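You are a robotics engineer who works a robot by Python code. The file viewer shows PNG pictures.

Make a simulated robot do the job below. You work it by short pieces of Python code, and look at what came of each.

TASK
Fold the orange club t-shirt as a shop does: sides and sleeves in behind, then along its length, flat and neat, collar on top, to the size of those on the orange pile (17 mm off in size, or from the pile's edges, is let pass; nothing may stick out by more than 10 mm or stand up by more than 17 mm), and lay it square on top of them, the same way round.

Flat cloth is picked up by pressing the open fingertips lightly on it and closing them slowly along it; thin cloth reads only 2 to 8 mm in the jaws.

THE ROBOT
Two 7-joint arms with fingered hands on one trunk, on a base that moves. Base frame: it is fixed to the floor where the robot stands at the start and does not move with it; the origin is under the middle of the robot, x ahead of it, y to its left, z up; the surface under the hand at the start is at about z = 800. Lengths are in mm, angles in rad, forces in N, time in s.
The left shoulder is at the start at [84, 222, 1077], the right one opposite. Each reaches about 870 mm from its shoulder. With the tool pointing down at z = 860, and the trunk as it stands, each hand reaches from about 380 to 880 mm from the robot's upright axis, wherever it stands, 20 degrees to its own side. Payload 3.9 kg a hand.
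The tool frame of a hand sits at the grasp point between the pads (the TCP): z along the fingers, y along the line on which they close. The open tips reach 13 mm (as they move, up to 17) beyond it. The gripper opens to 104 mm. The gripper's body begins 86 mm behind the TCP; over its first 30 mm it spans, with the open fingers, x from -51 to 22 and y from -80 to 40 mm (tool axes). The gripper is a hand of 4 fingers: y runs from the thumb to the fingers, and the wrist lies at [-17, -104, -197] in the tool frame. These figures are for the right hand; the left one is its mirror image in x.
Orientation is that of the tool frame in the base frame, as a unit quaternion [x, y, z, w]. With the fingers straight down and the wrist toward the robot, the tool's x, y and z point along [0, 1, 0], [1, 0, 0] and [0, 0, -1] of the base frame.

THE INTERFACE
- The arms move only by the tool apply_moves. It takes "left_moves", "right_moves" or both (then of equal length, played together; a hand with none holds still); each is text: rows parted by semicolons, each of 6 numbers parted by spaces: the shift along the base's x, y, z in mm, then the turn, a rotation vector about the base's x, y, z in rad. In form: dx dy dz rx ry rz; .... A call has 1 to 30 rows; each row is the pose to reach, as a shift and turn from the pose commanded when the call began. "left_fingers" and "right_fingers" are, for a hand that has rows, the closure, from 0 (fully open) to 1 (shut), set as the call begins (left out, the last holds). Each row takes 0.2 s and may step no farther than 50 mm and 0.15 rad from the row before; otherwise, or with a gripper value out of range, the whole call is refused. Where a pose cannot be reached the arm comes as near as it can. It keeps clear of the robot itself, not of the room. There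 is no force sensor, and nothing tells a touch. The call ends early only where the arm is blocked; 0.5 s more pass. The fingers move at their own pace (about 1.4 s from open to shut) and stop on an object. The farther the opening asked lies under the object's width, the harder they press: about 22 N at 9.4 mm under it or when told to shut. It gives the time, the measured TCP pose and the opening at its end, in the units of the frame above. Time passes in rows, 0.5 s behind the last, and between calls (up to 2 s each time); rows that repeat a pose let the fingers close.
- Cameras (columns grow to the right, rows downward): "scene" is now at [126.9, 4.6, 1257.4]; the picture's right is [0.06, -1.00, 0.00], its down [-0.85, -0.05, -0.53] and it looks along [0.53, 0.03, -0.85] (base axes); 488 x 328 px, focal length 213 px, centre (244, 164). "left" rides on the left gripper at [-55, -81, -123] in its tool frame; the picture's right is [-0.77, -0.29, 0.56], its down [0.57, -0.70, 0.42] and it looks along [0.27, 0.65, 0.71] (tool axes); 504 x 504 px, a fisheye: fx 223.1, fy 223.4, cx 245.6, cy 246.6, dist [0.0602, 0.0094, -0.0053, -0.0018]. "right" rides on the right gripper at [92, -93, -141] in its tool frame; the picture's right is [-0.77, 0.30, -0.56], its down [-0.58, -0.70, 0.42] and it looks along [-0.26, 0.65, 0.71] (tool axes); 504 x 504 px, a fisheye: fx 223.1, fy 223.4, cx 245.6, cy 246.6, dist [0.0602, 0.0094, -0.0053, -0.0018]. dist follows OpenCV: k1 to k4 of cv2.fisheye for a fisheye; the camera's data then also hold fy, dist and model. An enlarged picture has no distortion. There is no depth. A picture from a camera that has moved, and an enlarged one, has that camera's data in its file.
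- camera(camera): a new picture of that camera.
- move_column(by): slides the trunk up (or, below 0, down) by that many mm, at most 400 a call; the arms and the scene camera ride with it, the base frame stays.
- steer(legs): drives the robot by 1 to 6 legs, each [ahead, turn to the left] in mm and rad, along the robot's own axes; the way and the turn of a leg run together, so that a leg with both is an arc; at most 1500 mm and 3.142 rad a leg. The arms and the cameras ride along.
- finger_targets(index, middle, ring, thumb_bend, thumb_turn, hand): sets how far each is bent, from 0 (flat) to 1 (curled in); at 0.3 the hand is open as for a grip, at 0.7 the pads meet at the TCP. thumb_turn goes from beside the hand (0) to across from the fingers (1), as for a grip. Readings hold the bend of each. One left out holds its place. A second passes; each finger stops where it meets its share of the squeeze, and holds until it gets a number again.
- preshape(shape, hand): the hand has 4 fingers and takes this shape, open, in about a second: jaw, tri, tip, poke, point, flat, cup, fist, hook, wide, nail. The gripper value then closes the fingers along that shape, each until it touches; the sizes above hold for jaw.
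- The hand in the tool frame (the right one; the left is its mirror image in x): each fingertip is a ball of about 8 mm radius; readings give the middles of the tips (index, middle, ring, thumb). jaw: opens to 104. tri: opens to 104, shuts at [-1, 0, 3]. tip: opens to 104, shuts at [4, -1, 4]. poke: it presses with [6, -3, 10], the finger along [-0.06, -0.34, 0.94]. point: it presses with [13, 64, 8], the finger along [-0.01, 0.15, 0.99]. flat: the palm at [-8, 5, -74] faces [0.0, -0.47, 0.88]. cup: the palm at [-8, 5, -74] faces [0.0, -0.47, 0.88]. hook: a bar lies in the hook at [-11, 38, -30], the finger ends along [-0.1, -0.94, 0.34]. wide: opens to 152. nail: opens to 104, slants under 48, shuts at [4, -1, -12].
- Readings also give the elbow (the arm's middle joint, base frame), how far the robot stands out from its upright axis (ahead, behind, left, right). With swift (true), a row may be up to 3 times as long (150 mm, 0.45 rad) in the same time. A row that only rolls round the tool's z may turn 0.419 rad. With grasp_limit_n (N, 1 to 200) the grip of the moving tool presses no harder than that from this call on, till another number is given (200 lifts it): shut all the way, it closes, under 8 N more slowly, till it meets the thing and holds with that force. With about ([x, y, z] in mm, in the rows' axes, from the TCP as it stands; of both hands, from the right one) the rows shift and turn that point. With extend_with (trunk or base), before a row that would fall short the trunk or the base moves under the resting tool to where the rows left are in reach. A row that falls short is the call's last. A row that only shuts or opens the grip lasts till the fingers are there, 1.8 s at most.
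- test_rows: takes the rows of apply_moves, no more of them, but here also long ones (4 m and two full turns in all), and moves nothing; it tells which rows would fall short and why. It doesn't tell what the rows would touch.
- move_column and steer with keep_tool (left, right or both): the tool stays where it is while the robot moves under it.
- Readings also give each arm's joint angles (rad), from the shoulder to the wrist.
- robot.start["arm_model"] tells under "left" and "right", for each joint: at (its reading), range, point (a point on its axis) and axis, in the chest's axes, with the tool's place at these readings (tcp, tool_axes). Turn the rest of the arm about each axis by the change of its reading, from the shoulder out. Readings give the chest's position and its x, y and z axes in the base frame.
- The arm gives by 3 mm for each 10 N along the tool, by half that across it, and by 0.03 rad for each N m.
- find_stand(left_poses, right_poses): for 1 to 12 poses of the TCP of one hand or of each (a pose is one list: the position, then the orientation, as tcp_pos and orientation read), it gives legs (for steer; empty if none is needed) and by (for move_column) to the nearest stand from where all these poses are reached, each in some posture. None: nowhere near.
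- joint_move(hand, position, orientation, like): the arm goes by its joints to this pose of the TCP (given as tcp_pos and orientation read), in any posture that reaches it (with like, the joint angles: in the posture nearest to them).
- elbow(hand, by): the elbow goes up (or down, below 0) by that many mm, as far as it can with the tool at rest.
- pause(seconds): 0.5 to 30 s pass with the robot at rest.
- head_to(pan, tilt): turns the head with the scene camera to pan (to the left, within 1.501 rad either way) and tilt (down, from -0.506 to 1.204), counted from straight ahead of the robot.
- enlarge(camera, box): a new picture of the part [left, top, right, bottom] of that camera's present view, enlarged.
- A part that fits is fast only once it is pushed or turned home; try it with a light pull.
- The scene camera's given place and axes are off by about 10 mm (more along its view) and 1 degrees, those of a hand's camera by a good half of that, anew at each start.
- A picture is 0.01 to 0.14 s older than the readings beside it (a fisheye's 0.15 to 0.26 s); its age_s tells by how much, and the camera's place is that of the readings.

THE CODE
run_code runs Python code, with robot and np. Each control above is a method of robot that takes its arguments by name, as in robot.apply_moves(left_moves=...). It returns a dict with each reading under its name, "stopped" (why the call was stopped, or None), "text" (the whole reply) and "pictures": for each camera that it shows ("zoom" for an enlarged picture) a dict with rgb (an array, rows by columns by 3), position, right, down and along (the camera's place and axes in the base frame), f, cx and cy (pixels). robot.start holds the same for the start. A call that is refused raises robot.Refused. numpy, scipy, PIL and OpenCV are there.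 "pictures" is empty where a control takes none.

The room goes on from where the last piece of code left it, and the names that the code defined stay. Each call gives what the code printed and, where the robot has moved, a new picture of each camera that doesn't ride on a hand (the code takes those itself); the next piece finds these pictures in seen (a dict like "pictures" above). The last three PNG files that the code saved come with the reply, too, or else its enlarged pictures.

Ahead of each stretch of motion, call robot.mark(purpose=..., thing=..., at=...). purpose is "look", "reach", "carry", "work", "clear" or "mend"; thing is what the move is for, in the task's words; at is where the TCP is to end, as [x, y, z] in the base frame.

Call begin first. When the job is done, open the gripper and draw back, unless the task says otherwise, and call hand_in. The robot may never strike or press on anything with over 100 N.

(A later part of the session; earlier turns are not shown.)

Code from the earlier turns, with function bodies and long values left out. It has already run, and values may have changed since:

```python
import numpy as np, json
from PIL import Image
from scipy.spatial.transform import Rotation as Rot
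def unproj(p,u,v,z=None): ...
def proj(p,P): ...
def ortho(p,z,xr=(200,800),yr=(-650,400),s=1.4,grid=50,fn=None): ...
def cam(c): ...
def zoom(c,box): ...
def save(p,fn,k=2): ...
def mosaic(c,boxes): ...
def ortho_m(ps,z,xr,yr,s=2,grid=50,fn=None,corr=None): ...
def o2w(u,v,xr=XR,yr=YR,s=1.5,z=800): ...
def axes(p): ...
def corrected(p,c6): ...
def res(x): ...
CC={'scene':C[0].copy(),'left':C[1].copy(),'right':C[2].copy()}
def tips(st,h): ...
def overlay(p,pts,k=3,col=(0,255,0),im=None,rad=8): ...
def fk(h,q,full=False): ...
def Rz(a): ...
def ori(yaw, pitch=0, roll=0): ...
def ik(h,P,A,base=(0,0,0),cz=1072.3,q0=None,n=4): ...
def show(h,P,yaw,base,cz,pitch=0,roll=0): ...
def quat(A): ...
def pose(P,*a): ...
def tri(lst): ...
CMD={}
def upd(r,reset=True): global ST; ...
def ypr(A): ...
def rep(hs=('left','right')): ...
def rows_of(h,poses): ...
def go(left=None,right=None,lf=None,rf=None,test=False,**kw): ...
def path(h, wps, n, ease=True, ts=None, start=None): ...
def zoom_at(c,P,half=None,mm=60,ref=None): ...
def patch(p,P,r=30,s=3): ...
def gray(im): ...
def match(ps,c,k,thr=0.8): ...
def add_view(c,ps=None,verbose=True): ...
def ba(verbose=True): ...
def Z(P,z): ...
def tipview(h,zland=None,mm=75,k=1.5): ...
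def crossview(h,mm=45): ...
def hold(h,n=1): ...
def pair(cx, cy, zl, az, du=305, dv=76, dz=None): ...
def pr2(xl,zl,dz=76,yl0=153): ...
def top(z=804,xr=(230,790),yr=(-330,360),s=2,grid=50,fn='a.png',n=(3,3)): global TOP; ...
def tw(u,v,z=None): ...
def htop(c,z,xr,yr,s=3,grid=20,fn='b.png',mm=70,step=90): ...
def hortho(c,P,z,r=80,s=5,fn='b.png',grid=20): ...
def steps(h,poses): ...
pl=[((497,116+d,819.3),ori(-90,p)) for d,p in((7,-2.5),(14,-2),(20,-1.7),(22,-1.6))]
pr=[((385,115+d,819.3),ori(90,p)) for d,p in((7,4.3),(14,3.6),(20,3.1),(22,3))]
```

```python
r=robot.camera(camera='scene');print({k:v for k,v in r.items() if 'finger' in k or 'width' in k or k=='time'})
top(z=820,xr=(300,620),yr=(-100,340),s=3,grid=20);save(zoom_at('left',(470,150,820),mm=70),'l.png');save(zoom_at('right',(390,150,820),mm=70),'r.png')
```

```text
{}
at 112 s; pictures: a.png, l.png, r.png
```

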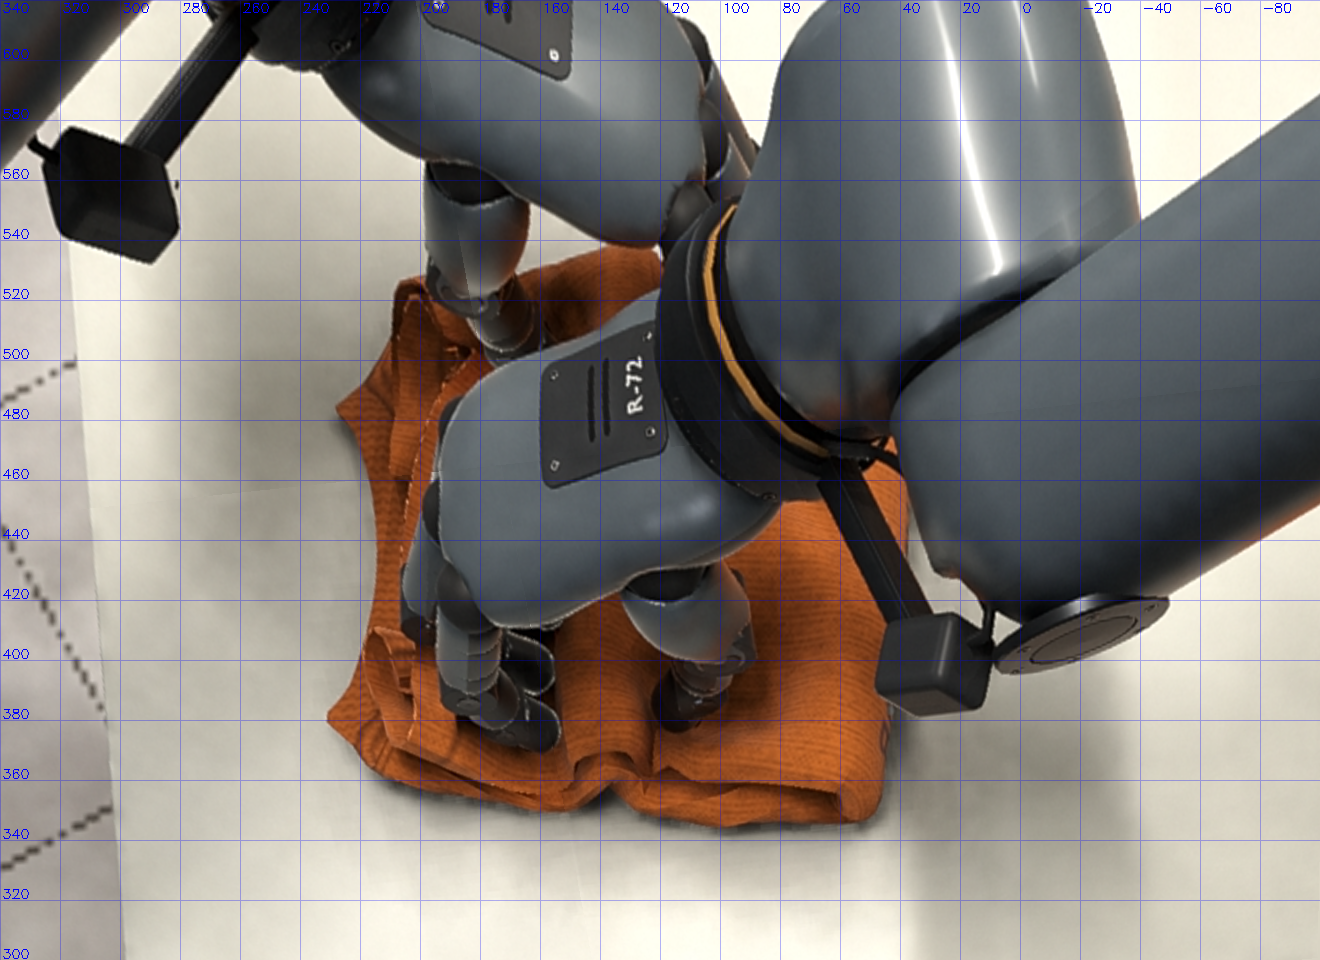

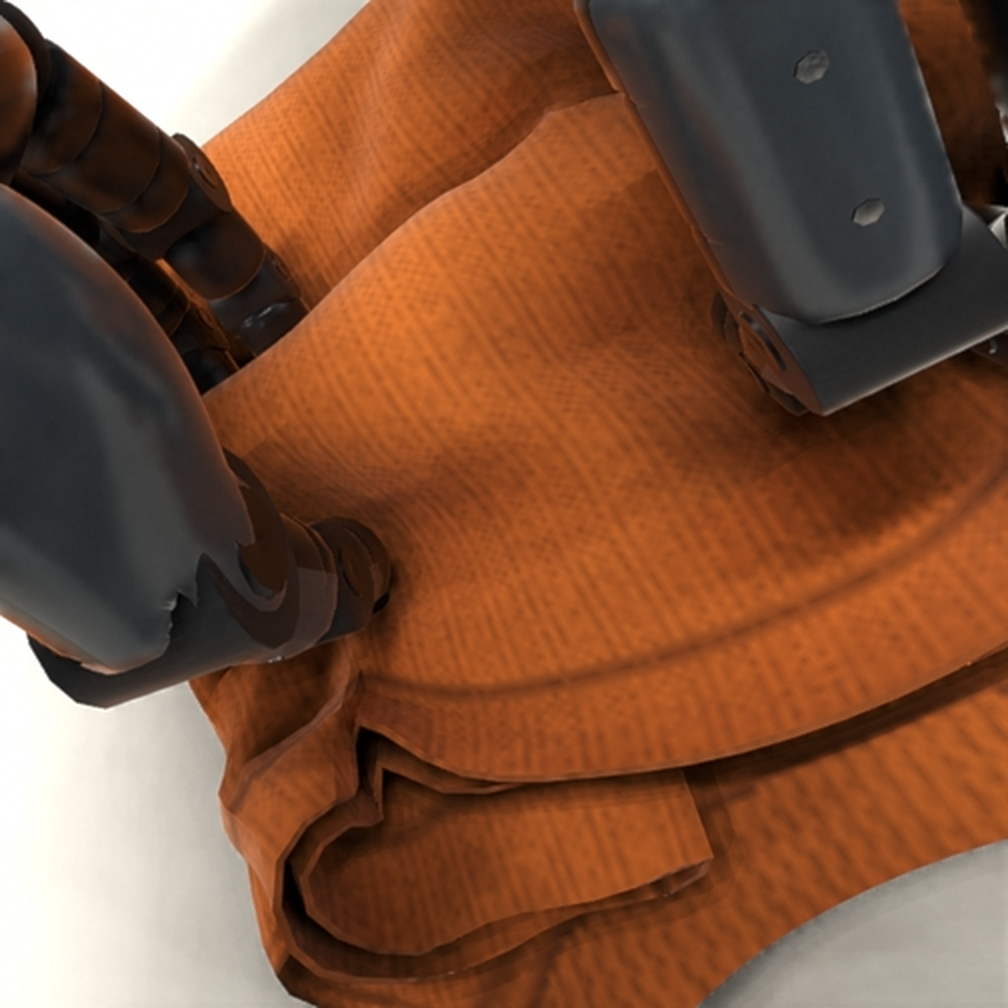

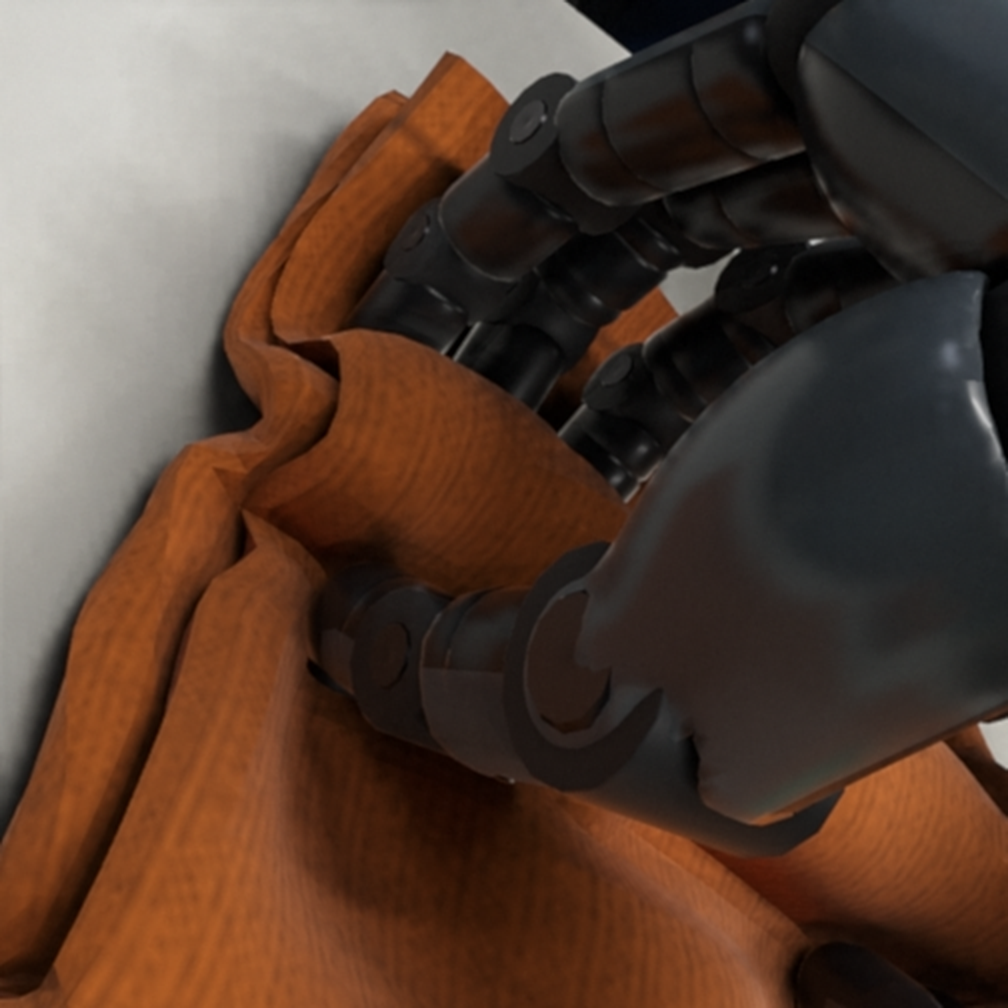

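```python
robot.mark(purpose='mend',thing='orange club t-shirt (spread the ridge flat)',at=[497,137,820])
pl=[((497,137,z),ori(-90,p)) for z,p in((820,-1.1),(820.2,-0.9),(820.2,-0.7),(820.2,-0.6),(820.4,-0.5),(826,-0.3),(845,0),(870,0),(880,0))]
pr=[((385,137,z),ori(90,p)) for z,p in((819.6,2.6),(819.8,2.1),(819.8,1.7),(819.8,1.4),(820,1.2),(826,1),(845,0),(870,0),(880,0))]
r=go(pl,pr,lf=0.05,rf=0.05);rep()
top(z=820,xr=(300,620),yr=(-100,340),s=3,grid=20);save(zoom_at('left',(440,150,820),mm=110),'l.png');save(zoom_at('right',(420,140,820),mm=110),'r.png')
```

```text
t 114.7 stopped None base [-54.3, 14.9, 0.053] chest [-51.9, 15.2, 1241.9]
left [497.2, 137.5, 880.0] ypr [-89.8   0.1   0.1] d [0.2 0.5 0. ] w 92.2 q [0.672, 0.717, -0.707, 1.621, 1.477, -1.265, -0.92] elb [198.9, 402.9, 1085.9]
   tips [[-12.2, 55.5, 3.2], [11.2, 57.1, 3.5], [35.7, 56.7, 0.5], [0.2, -58.2, 2.5]] z [876.9 876.6 879.7 877.4]
right [384.1, 137.1, 881.3] ypr [90.   0.1  0.1] d [-0.9  0.1  1.3] w 99.8 q [1.719, 0.579, -2.089, 1.909, 1.187, -0.138, 0.415] elb [333.9, -227.0, 1307.0]
   tips [[11.9, 53.7, 3.5], [-11.2, 57.2, 3.8], [-35.2, 57.5, 0.7], [0.0, -58.1, 2.4]] z [877.9 877.6 880.6 878.8]
at 119 s; pictures: scene, a.png, l.png, r.png
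```

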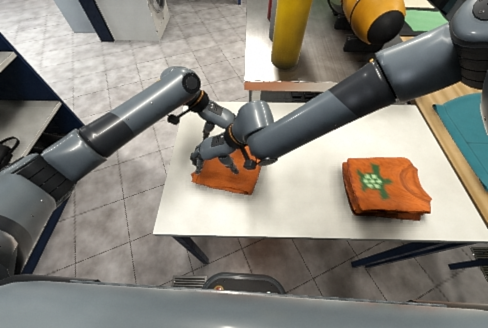

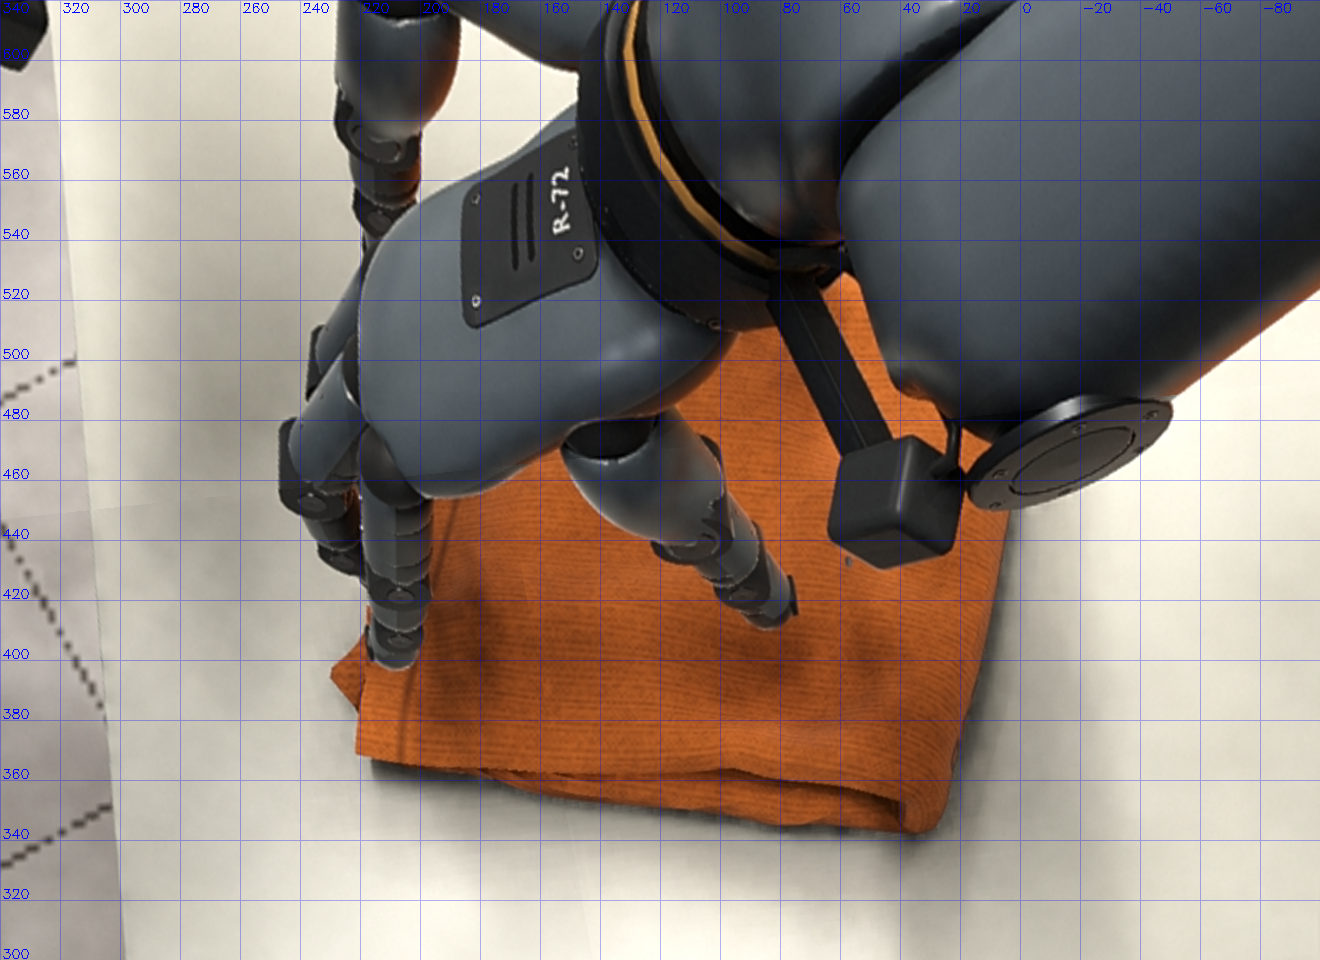

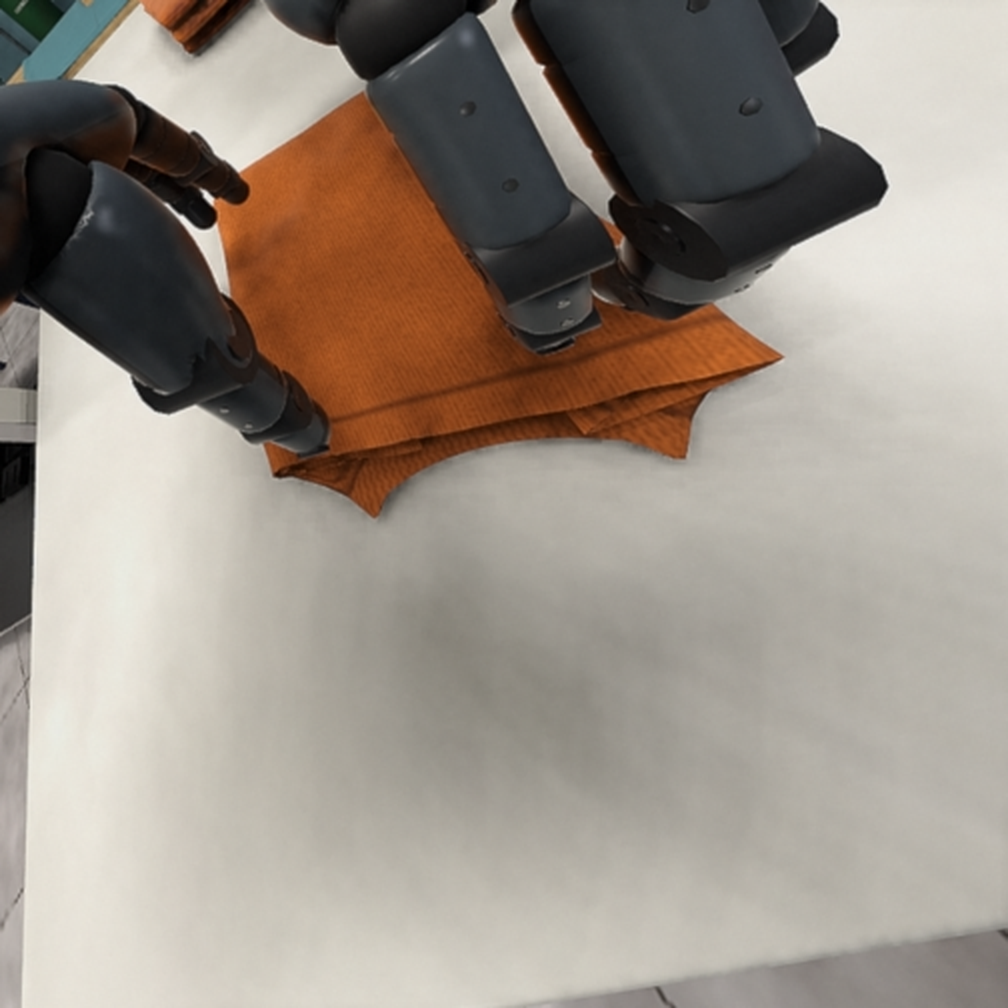

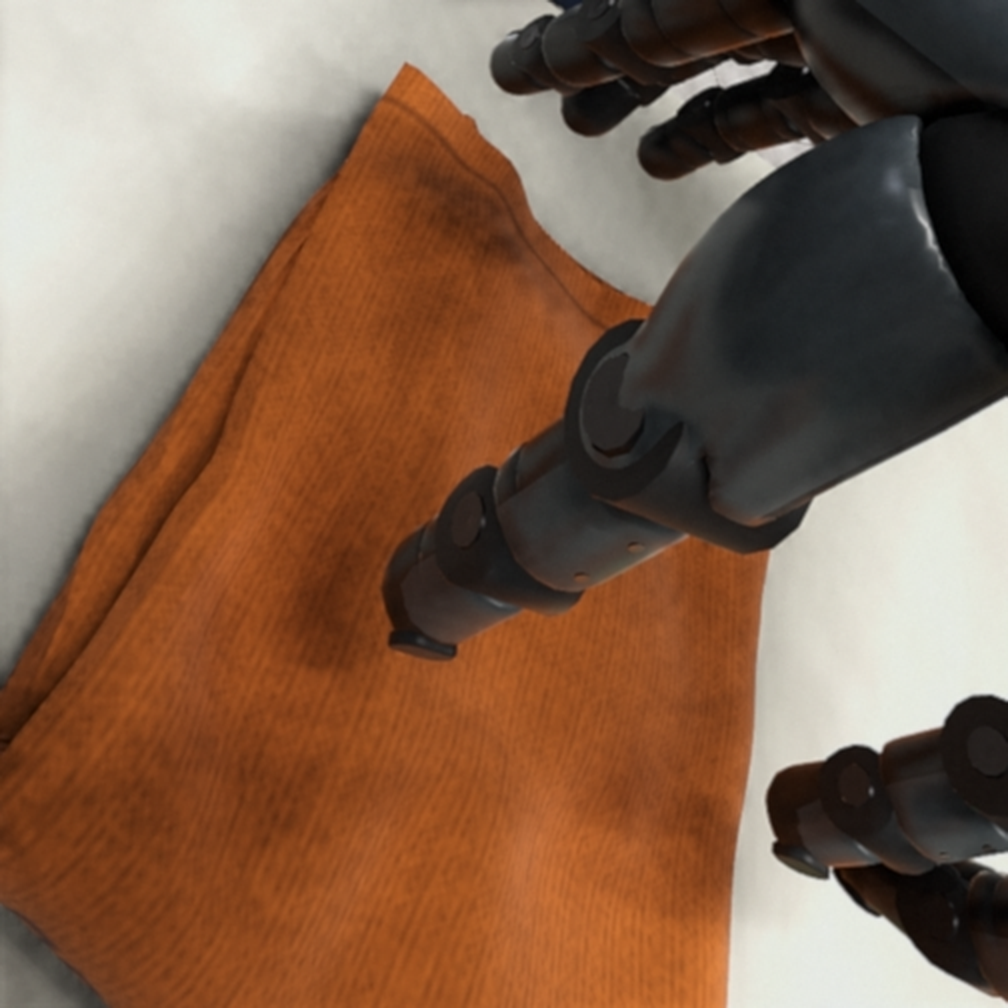

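```python
cz=1241
for hd in (-22,-30,-38):
    b=(-54,15,hd);print('heading',hd)
    show('left',(497,-5,818),-100,b,cz,-13);show('right',(383,17,818),80,b,cz,13)
    show('left',(476,-513,1085),-86,b,cz,10);show('right',(360,-520,1085),94,b,cz,-10)
    show('left',(461,-278,880),-86,b,cz,40);show('right',(345,-285,880),94,b,cz,-40)
```

```text
heading -22
left (497, -5, 818) yaw -100 pitch -13 base (-54, 15, -22) 1241 err 0.0 mg 0.68 [ 0.39  0.73 -0.58  1.75  1.09 -1.33 -0.72] elb [ 203.  394. -197.] wr [ 523.  248. -208.]
right (383, 17, 818) yaw 80 pitch 13 base (-54, 15, -22) 1241 err 0.0 mg 0.83 [ 0.85  0.43 -1.31  1.66  1.43 -0.69 -0.67] elb [ 309. -285. -167.] wr [ 451.   26. -255.]
left (476, -513, 1085) yaw -86 pitch 10 base (-54, 15, -22) 1241 err 19.3 mg 0.21 [ 1.69 -0.19 -1.04  0.36  1.59 -0.76 -0.34] elb [330.  52.  19.] wr [ 620. -148.   13.]
right (360, -520, 1085) yaw 94 pitch -10 base (-54, 15, -22) 1241 err 0.0 mg 0.38 [ 1.49  1.26 -1.38  1.29  2.25 -1.63 -1.67] elb [ 280. -430.   74.] wr [ 630. -395.   56.]
left (461, -278, 880) yaw -86 pitch 40 base (-54, 15, -22) 1241 err 0.0 mg 0.83 [ 0.44  0.42 -0.7   1.59  1.45 -0.46 -0.87] elb [ 224.  313. -233.] wr [ 512.  114. -278.]
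right (345, -285, 880) yaw 94 pitch -40 base (-54, 15, -22) 1241 err 0.0 mg 0.51 [ 1.26  0.91 -1.58  2.    1.28 -1.26 -0.62] elb [ 332. -376.  -19.] wr [ 477.  -80. -143.]
heading -30
left (497, -5, 818) yaw -100 pitch -13 base (-54, 15, -30) 1241 err 0.0 mg 0.65 [ 0.2   0.85 -0.43  1.86  1.12 -1.29 -0.69] elb [ 150.  429. -190.] wr [ 483.  318. -208.]
right (383, 17, 818) yaw 80 pitch 13 base (-54, 15, -30) 1241 err 0.0 mg 0.67 [ 1.01  0.27 -1.42  1.52  1.61 -0.66 -0.78] elb [ 333. -228. -146.] wr [ 443.   89. -255.]
left (476, -513, 1085) yaw -86 pitch 10 base (-54, 15, -30) 1241 err 0.0 mg 0.49 [ 1.62  0.09 -1.18  0.63  1.62 -0.8  -0.18] elb [367. 126.  17.] wr [660. -69.  19.]
right (360, -520, 1085) yaw 94 pitch -10 base (-54, 15, -30) 1241 err 0.0 mg 0.34 [ 1.57  0.98 -1.41  1.1   2.24 -1.66 -1.71] elb [ 333. -369.   71.] wr [ 678. -304.   56.]
left (461, -278, 880) yaw -86 pitch 40 base (-54, 15, -30) 1241 err 0.0 mg 0.79 [ 0.28  0.51 -0.56  1.72  1.37 -0.47 -0.82] elb [ 179.  344. -242.] wr [ 491.  184. -278.]
right (345, -285, 880) yaw 94 pitch -40 base (-54, 15, -30) 1241 err 0.0 mg 0.65 [ 1.34  0.7  -1.6   1.86  1.33 -1.26 -0.69] elb [ 360. -320.  -22.] wr [ 484.  -12. -143.]
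heading -38
left (497, -5, 818) yaw -100 pitch -13 base (-54, 15, -38) 1241 err 0.0 mg 0.56 [-0.03  0.96 -0.26  1.95  1.16 -1.23 -0.68] elb [  91.  456. -173.] wr [ 434.  382. -208.]
right (383, 17, 818) yaw 80 pitch 13 base (-54, 15, -38) 1241 err 0.0 mg 0.47 [ 1.02  0.07 -1.39  1.35  1.66 -0.75 -0.91] elb [ 325. -172. -151.] wr [ 426.  150. -255.]
left (476, -513, 1085) yaw -86 pitch 10 base (-54, 15, -38) 1241 err 0.0 mg 0.78 [ 1.39  0.38 -1.02  1.05  1.28 -0.88  0.06] elb [378. 227. -19.] wr [664.  23.  19.]
right (360, -520, 1085) yaw 94 pitch -10 base (-54, 15, -38) 1241 err 0.0 mg 0.28 [ 1.63  0.66 -1.41  0.79  2.22 -1.73 -1.8 ] elb [ 370. -281.   64.] wr [ 714. -206.   56.]
left (461, -278, 880) yaw -86 pitch 40 base (-54, 15, -38) 1241 err 0.0 mg 0.68 [ 0.12  0.59 -0.42  1.83  1.35 -0.44 -0.78] elb [ 132.  373. -242.] wr [ 461.  251. -278.]
right (345, -285, 880) yaw 94 pitch -40 base (-54, 15, -38) 1241 err 0.0 mg 0.75 [ 1.4   0.5  -1.61  1.72  1.37 -1.26 -0.77] elb [ 375. -260.  -25.] wr [ 481.   55. -143.]
at 119 s; pictures: none, as the robot has not moved
```

```python
robot.mark(purpose='reach',thing='orange club t-shirt (fold edge)',at=[497,-2,818])
pl=path('left',[((497,-8,875),ori(-100,-13))],7);pr=path('right',[((383,14,875),ori(80,13))],7)
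print(steps('left',pl),steps('right',pr))
r=go(pl,pr,lf=0.68,rf=0.68);rep()
top(z=815,xr=(300,620),yr=(-100,340),s=3,grid=20,fn='b.png')
r=upd(robot.steer(legs=[[0,-0.63]],keep_tool='both'));rep()
top(z=815,xr=(300,620),yr=(-100,340),s=3,grid=20);save(cam('right'),'r.png')
```

```text
(np.float64(27.4), 0.054) (np.float64(23.3), 0.054)
t 120.8 stopped None base [-54.3, 14.9, 0.053] chest [-52.0, 15.6, 1241.9]
left [496.7, -7.1, 874.5] ypr [-100.2  -13.4   -0.3] d [-0.3  0.9 -0.5] w 31.9 q [0.955, 0.351, -0.976, 1.391, 1.265, -1.342, -0.771] elb [268.0, 287.8, 1099.8]
   tips [[-9.1, 23.2, 3.4], [10.5, 23.7, 3.7], [31.6, 24.5, 0.3], [-0.5, -23.9, 3.0]] z [865.9 865.4 868.4 877.1]
right [381.9, 14.5, 876.3] ypr [79.8 13.1  0.2] d [-1.1  0.5  1.3] w 34.5 q [1.204, 1.148, -1.859, 2.142, 0.714, -0.089, 0.412] elb [253.1, -404.0, 1233.0]
   tips [[9.7, 22.8, 4.5], [-11.0, 23.5, 4.4], [-32.2, 24.3, 0.9], [0.3, -26.5, 3.3]] z [877.1 877.3 880.8 867.1]
t 127.0 stopped None base [-51.4, 14.8, -0.586] chest [-51.9, 15.1, 1241.4]
left [496.9, -9.0, 875.1] ypr [-100.3  -12.9    0.1] d [0. 0. 0.] w 32.2 q [0.26, 1.243, -0.534, 2.035, 1.382, -1.107, -0.538] elb [339.1, 341.0, 1147.1]
   tips [[-8.9, 23.9, 4.0], [11.0, 25.1, 4.0], [31.6, 24.5, 0.3], [-0.5, -24.6, 3.4]] z [865.8 865.6 869.4 877.3]
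right [382.1, 13.4, 875.9] ypr [80.1 13.3 -0. ] d [0. 0. 0.] w 32.2 q [1.799, 0.129, -2.22, 1.555, 0.862, 0.4, 0.688] elb [180.9, -298.1, 1288.0]
   tips [[8.7, 24.3, 4.5], [-11.0, 23.5, 4.4], [-32.2, 24.3, 0.9], [-0.1, -25.0, 3.2]] z [877.1 877.  880.6 867.1]
at 127 s; pictures: scene, b.png, a.png, r.png
```

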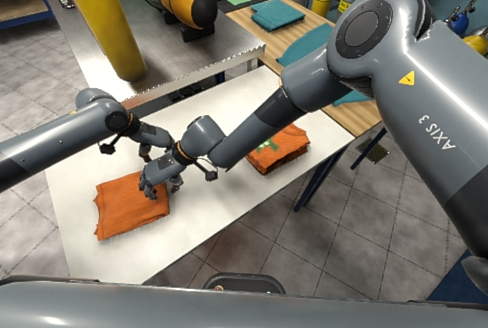

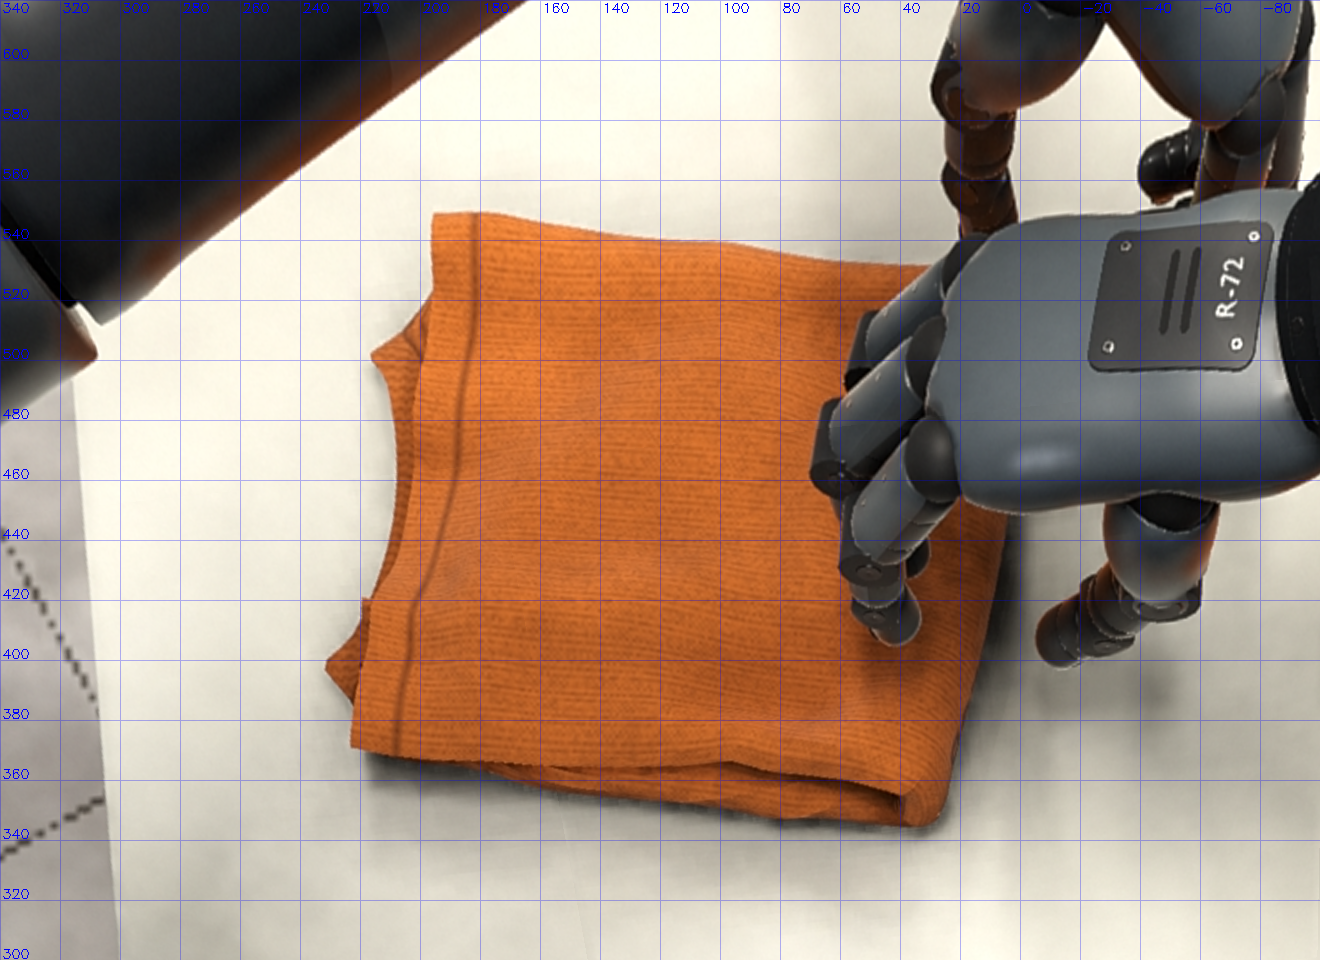

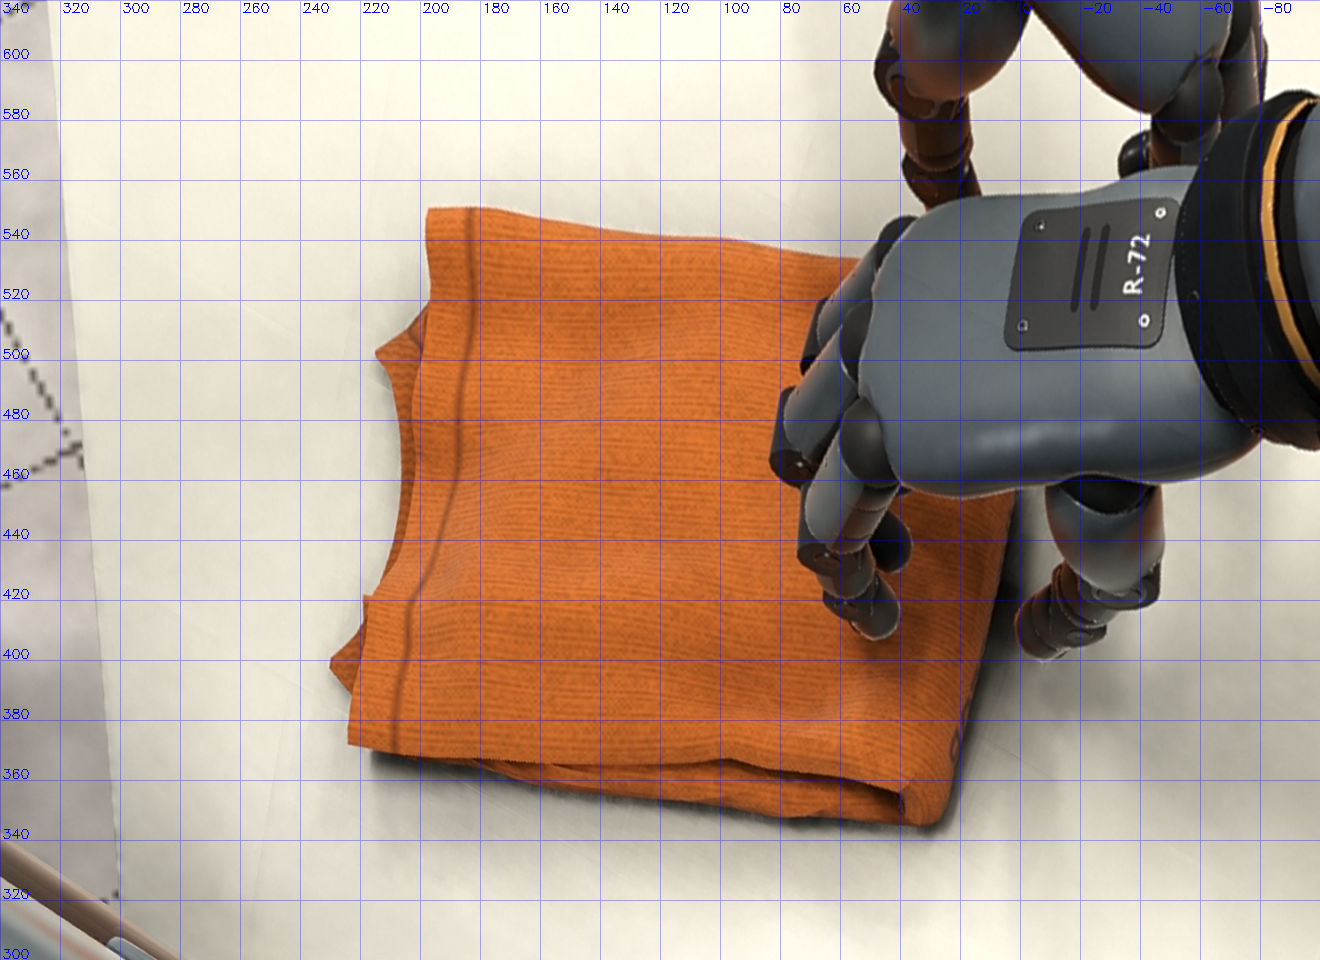

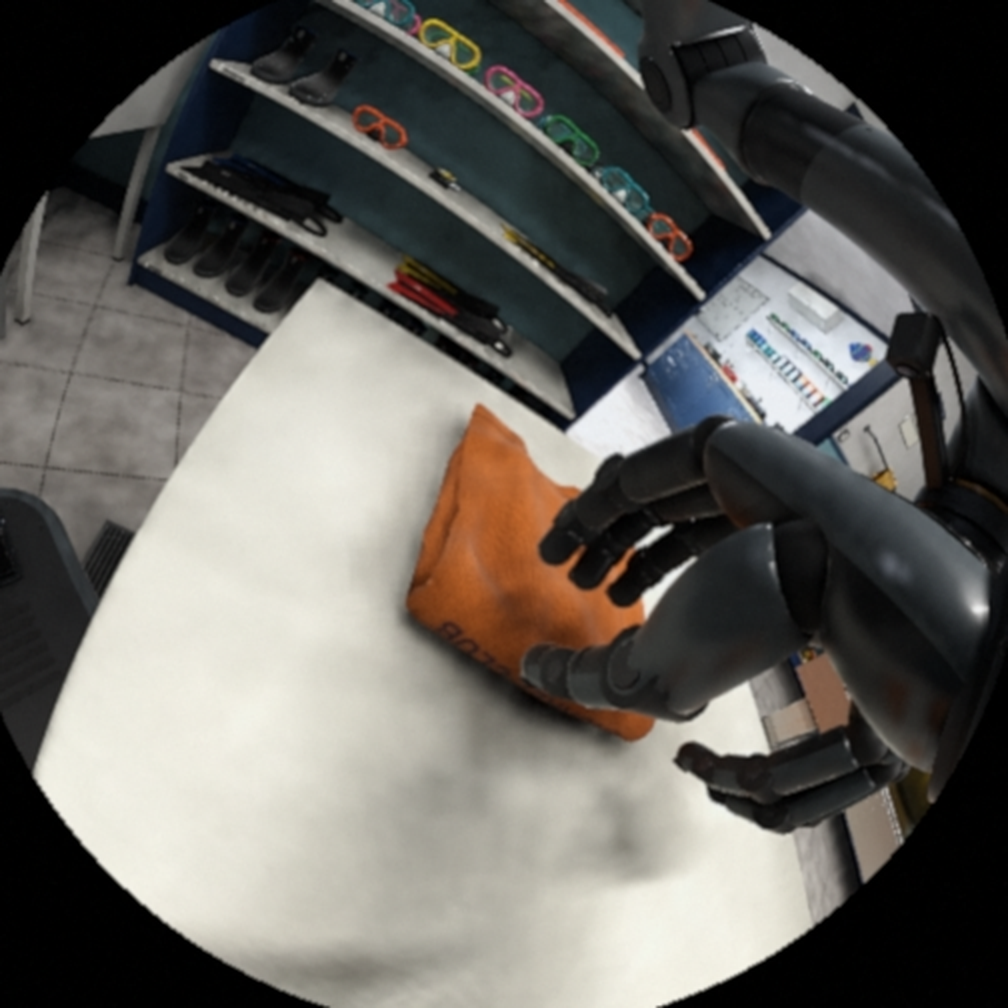

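```python
zr_=zoom_at('right',(440,15,812),mm=115);zl_=zoom_at('left',(460,20,812),mm=100)
save(zr_,'a.png',2)
ortho_m([corrected(zr_,CC['right'])],814,(320,560),(-60,100),4,20,'b.png');ortho_m([corrected(cam('left'),CC['left']),corrected(zl_,CC['left'])],822,(320,560),(-60,100),4,20,'c.png');
```

```text
at 127 s; pictures: a.png, b.png, c.png
```

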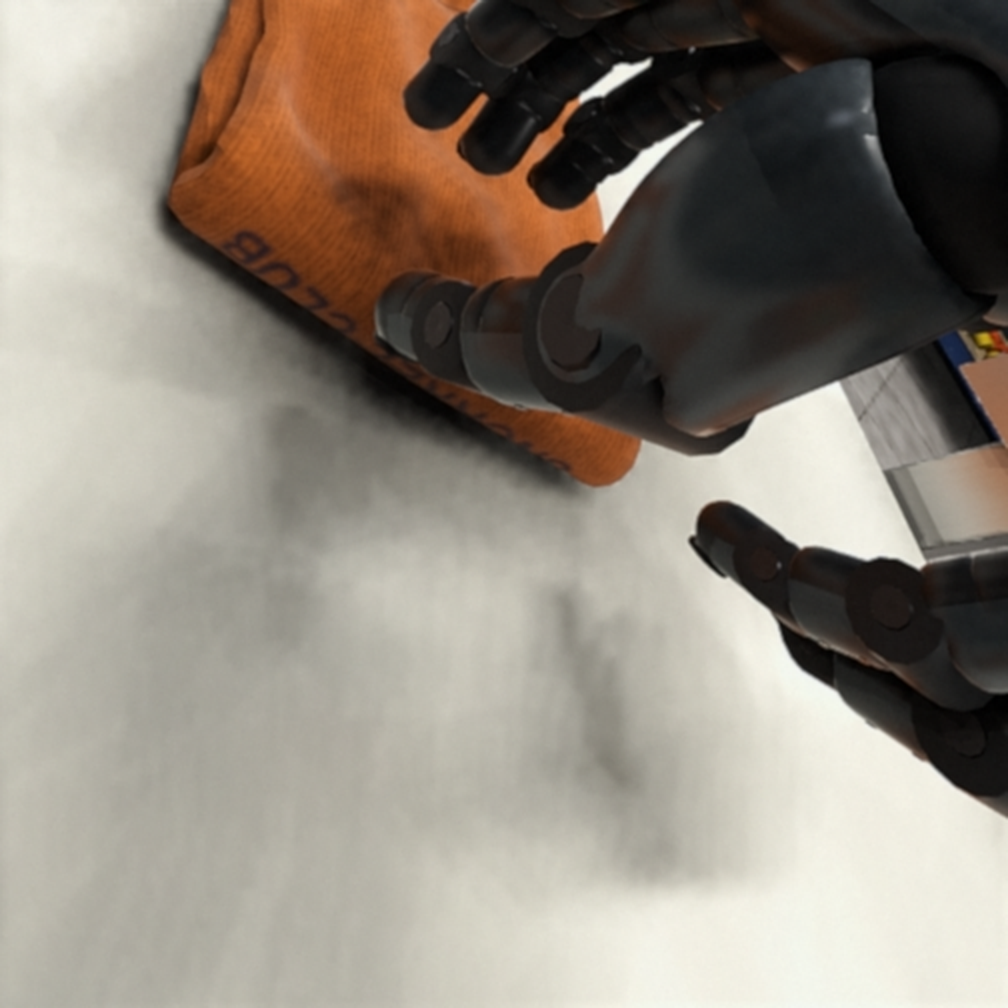

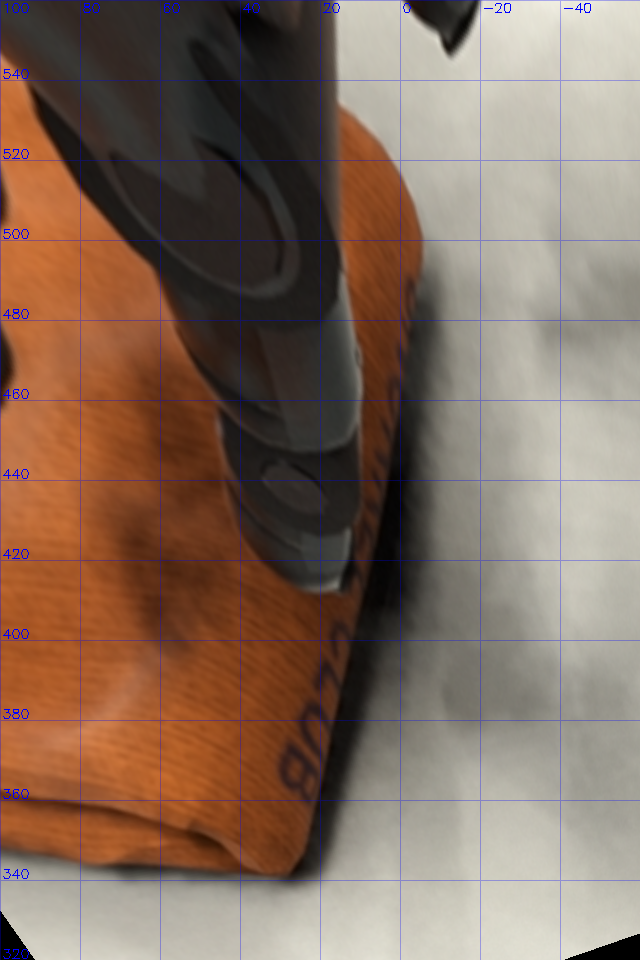

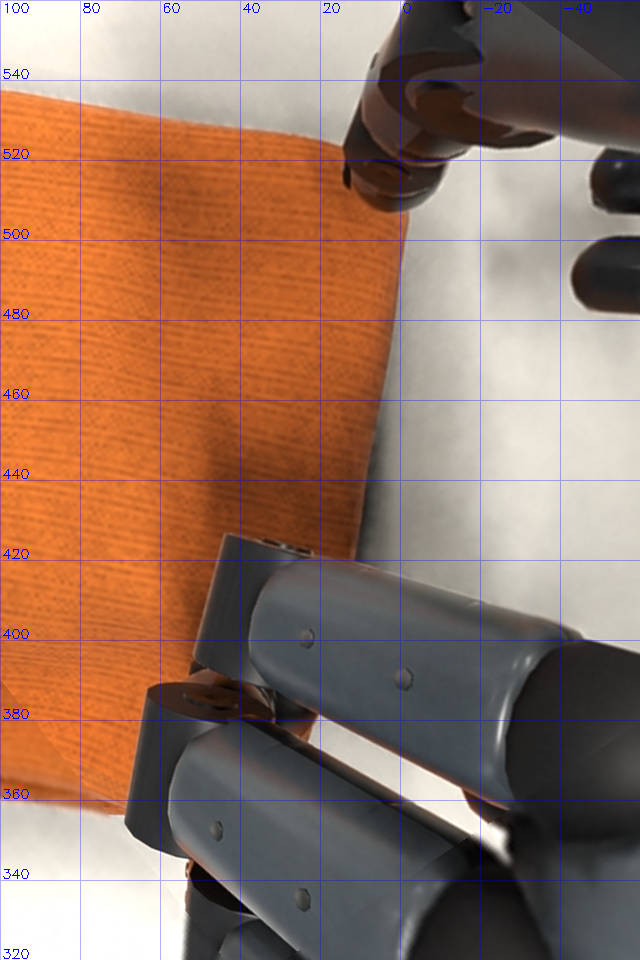

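```python
nrm=np.array([np.cos(np.radians(79)),np.sin(np.radians(79)),0])
GL=np.array([488,5,818.0]);GR=np.array([380,24.5,817.5])
pl=path('left',[(Z(GL,845),ori(-101,-12)),(GL,ori(-101,-12))],6,ts=[0,.5,1]);pr=path('right',[(Z(GR,845),ori(79,12)),(GR,ori(79,12))],6,ts=[0,.5,1])
r=go(pl,pr,lf=0.76,rf=0.76);rep()
Image.fromarray(np.hstack([tipview('left',None,mm=60),tipview('right',None,mm=60)])).save('a.png')
save(zoom_at('right',(480,0,818),mm=45),'b.png',1.6)
```

```text
t 128.7 stopped None base [-51.4, 14.9, -0.586] chest [-52.3, 15.3, 1241.4]
left [487.8, 4.8, 818.6] ypr [-100.7  -12.2   -0.1] d [-0.2 -0.2  0.6] w 25.5 q [0.192, 1.19, -0.592, 1.97, 1.321, -1.012, -0.618] elb [327.0, 342.9, 1127.0]
   tips [[-8.7, 20.1, 3.5], [11.4, 19.7, 4.2], [31.6, 21.1, 0.5], [-0.6, -20.6, 2.8]] z [810.9 810.3 813.6 820.2]
right [380.1, 24.6, 818.1] ypr [79.2 12.1 -0. ] d [0.1 0.1 0.6] w 24.9 q [1.656, 0.03, -2.246, 1.417, 0.86, 0.358, 0.648] elb [185.0, -285.2, 1236.9]
   tips [[8.0, 20.0, 4.1], [-10.6, 20.0, 4.2], [-31.0, 19.1, 0.7], [-0.4, -20.9, 2.7]] z [818.3 818.2 821.4 811.1]
at 129 s; pictures: scene, a.png, b.png
```

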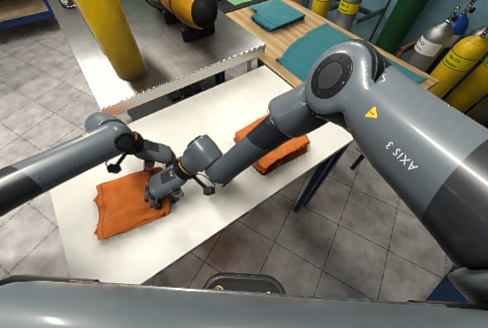

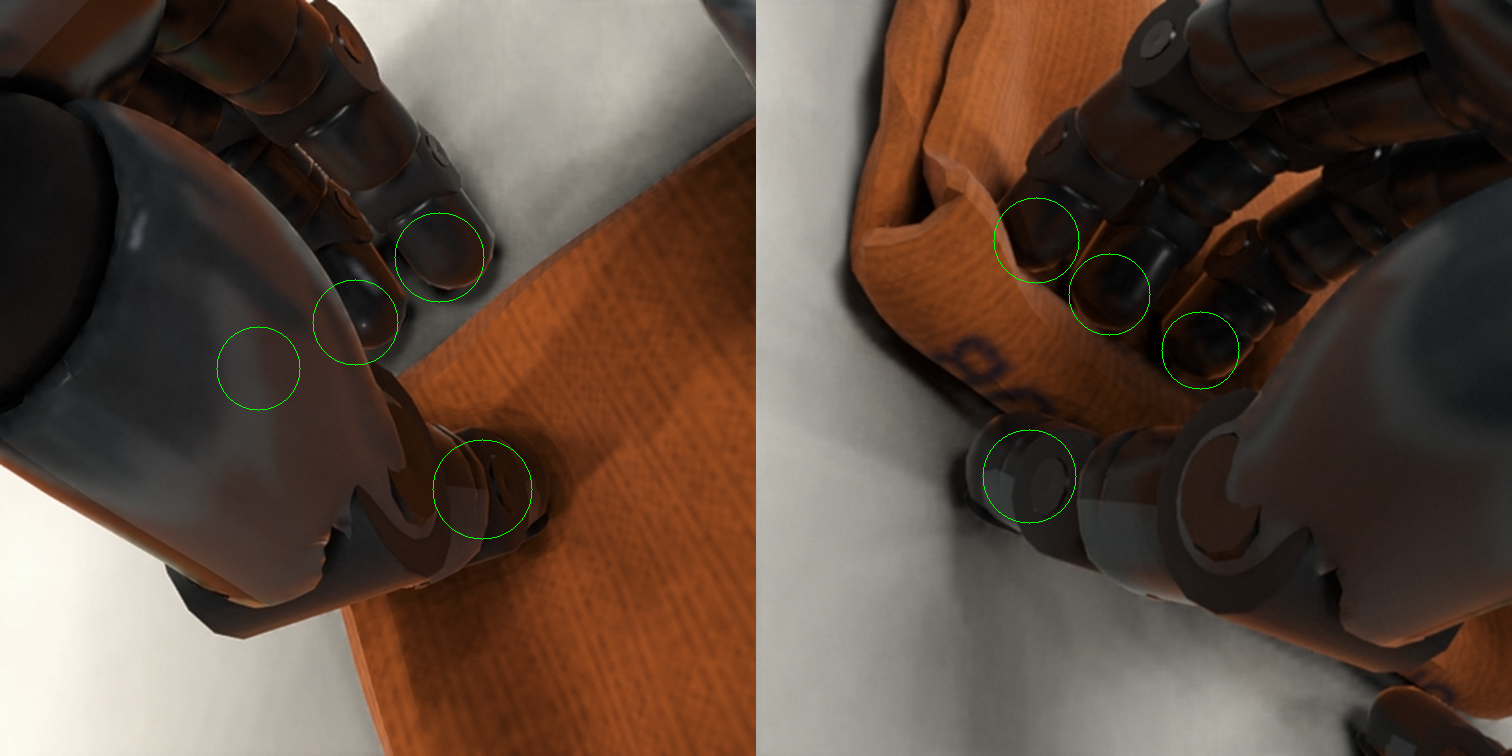

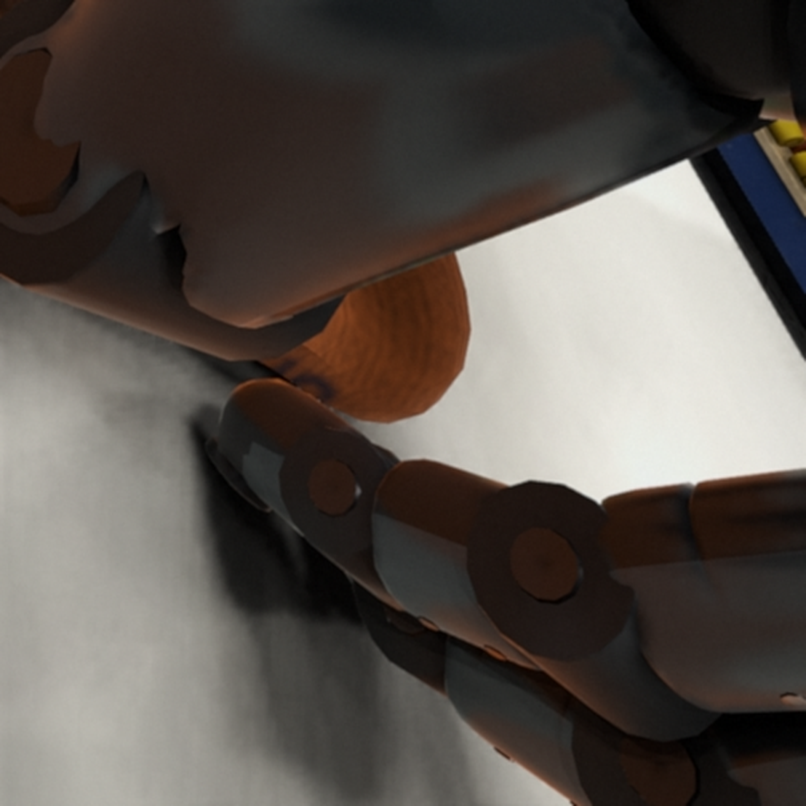

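```python
rep()
print(CMD)
print(GL,GR,nrm)
```

```text
t 128.7 stopped None base [-51.4, 14.9, -0.586] chest [-52.3, 15.3, 1241.4]
left [487.8, 4.8, 818.6] ypr [-100.7  -12.2   -0.1] d [-0.2 -0.2  0.6] w 25.5 q [0.192, 1.19, -0.592, 1.97, 1.321, -1.012, -0.618] elb [327.0, 342.9, 1127.0]
   tips [[-8.7, 20.1, 3.5], [11.4, 19.7, 4.2], [31.6, 21.1, 0.5], [-0.6, -20.6, 2.8]] z [810.9 810.3 813.6 820.2]
right [380.1, 24.6, 818.1] ypr [79.2 12.1 -0. ] d [0.1 0.1 0.6] w 24.9 q [1.656, 0.03, -2.246, 1.417, 0.86, 0.358, 0.648] elb [185.0, -285.2, 1236.9]
   tips [[8.0, 20.0, 4.1], [-10.6, 20.0, 4.2], [-31.0, 19.1, 0.7], [-0.4, -20.9, 2.7]] z [818.3 818.2 821.4 811.1]
{'left': (array([488.,   5., 818.]), array([[ 0.98162718, -0.18663936,  0.03967142],
       [-0.190809  , -0.96017627,  0.20409177],
       [ 0.        , -0.20791169, -0.9781476 ]])), 'right': (array([380. ,  24.5, 817.5]), array([[-0.98162718,  0.18663936,  0.03967142],
       [ 0.190809  ,  0.96017627,  0.20409177],
       [-0.        ,  0.20791169, -0.9781476 ]]))}
[488.   5. 818.] [380.   24.5 817.5] [0.190809   0.98162718 0.        ]
at 129 s; pictures: none, as the robot has not moved
```

```python
p=cam('scene');save(p,'a.png',2)
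save(cam('left'),'b.png',2);save(cam('right'),'c.png',2)
```

```text
at 129 s; pictures: a.png, b.png, c.png
```

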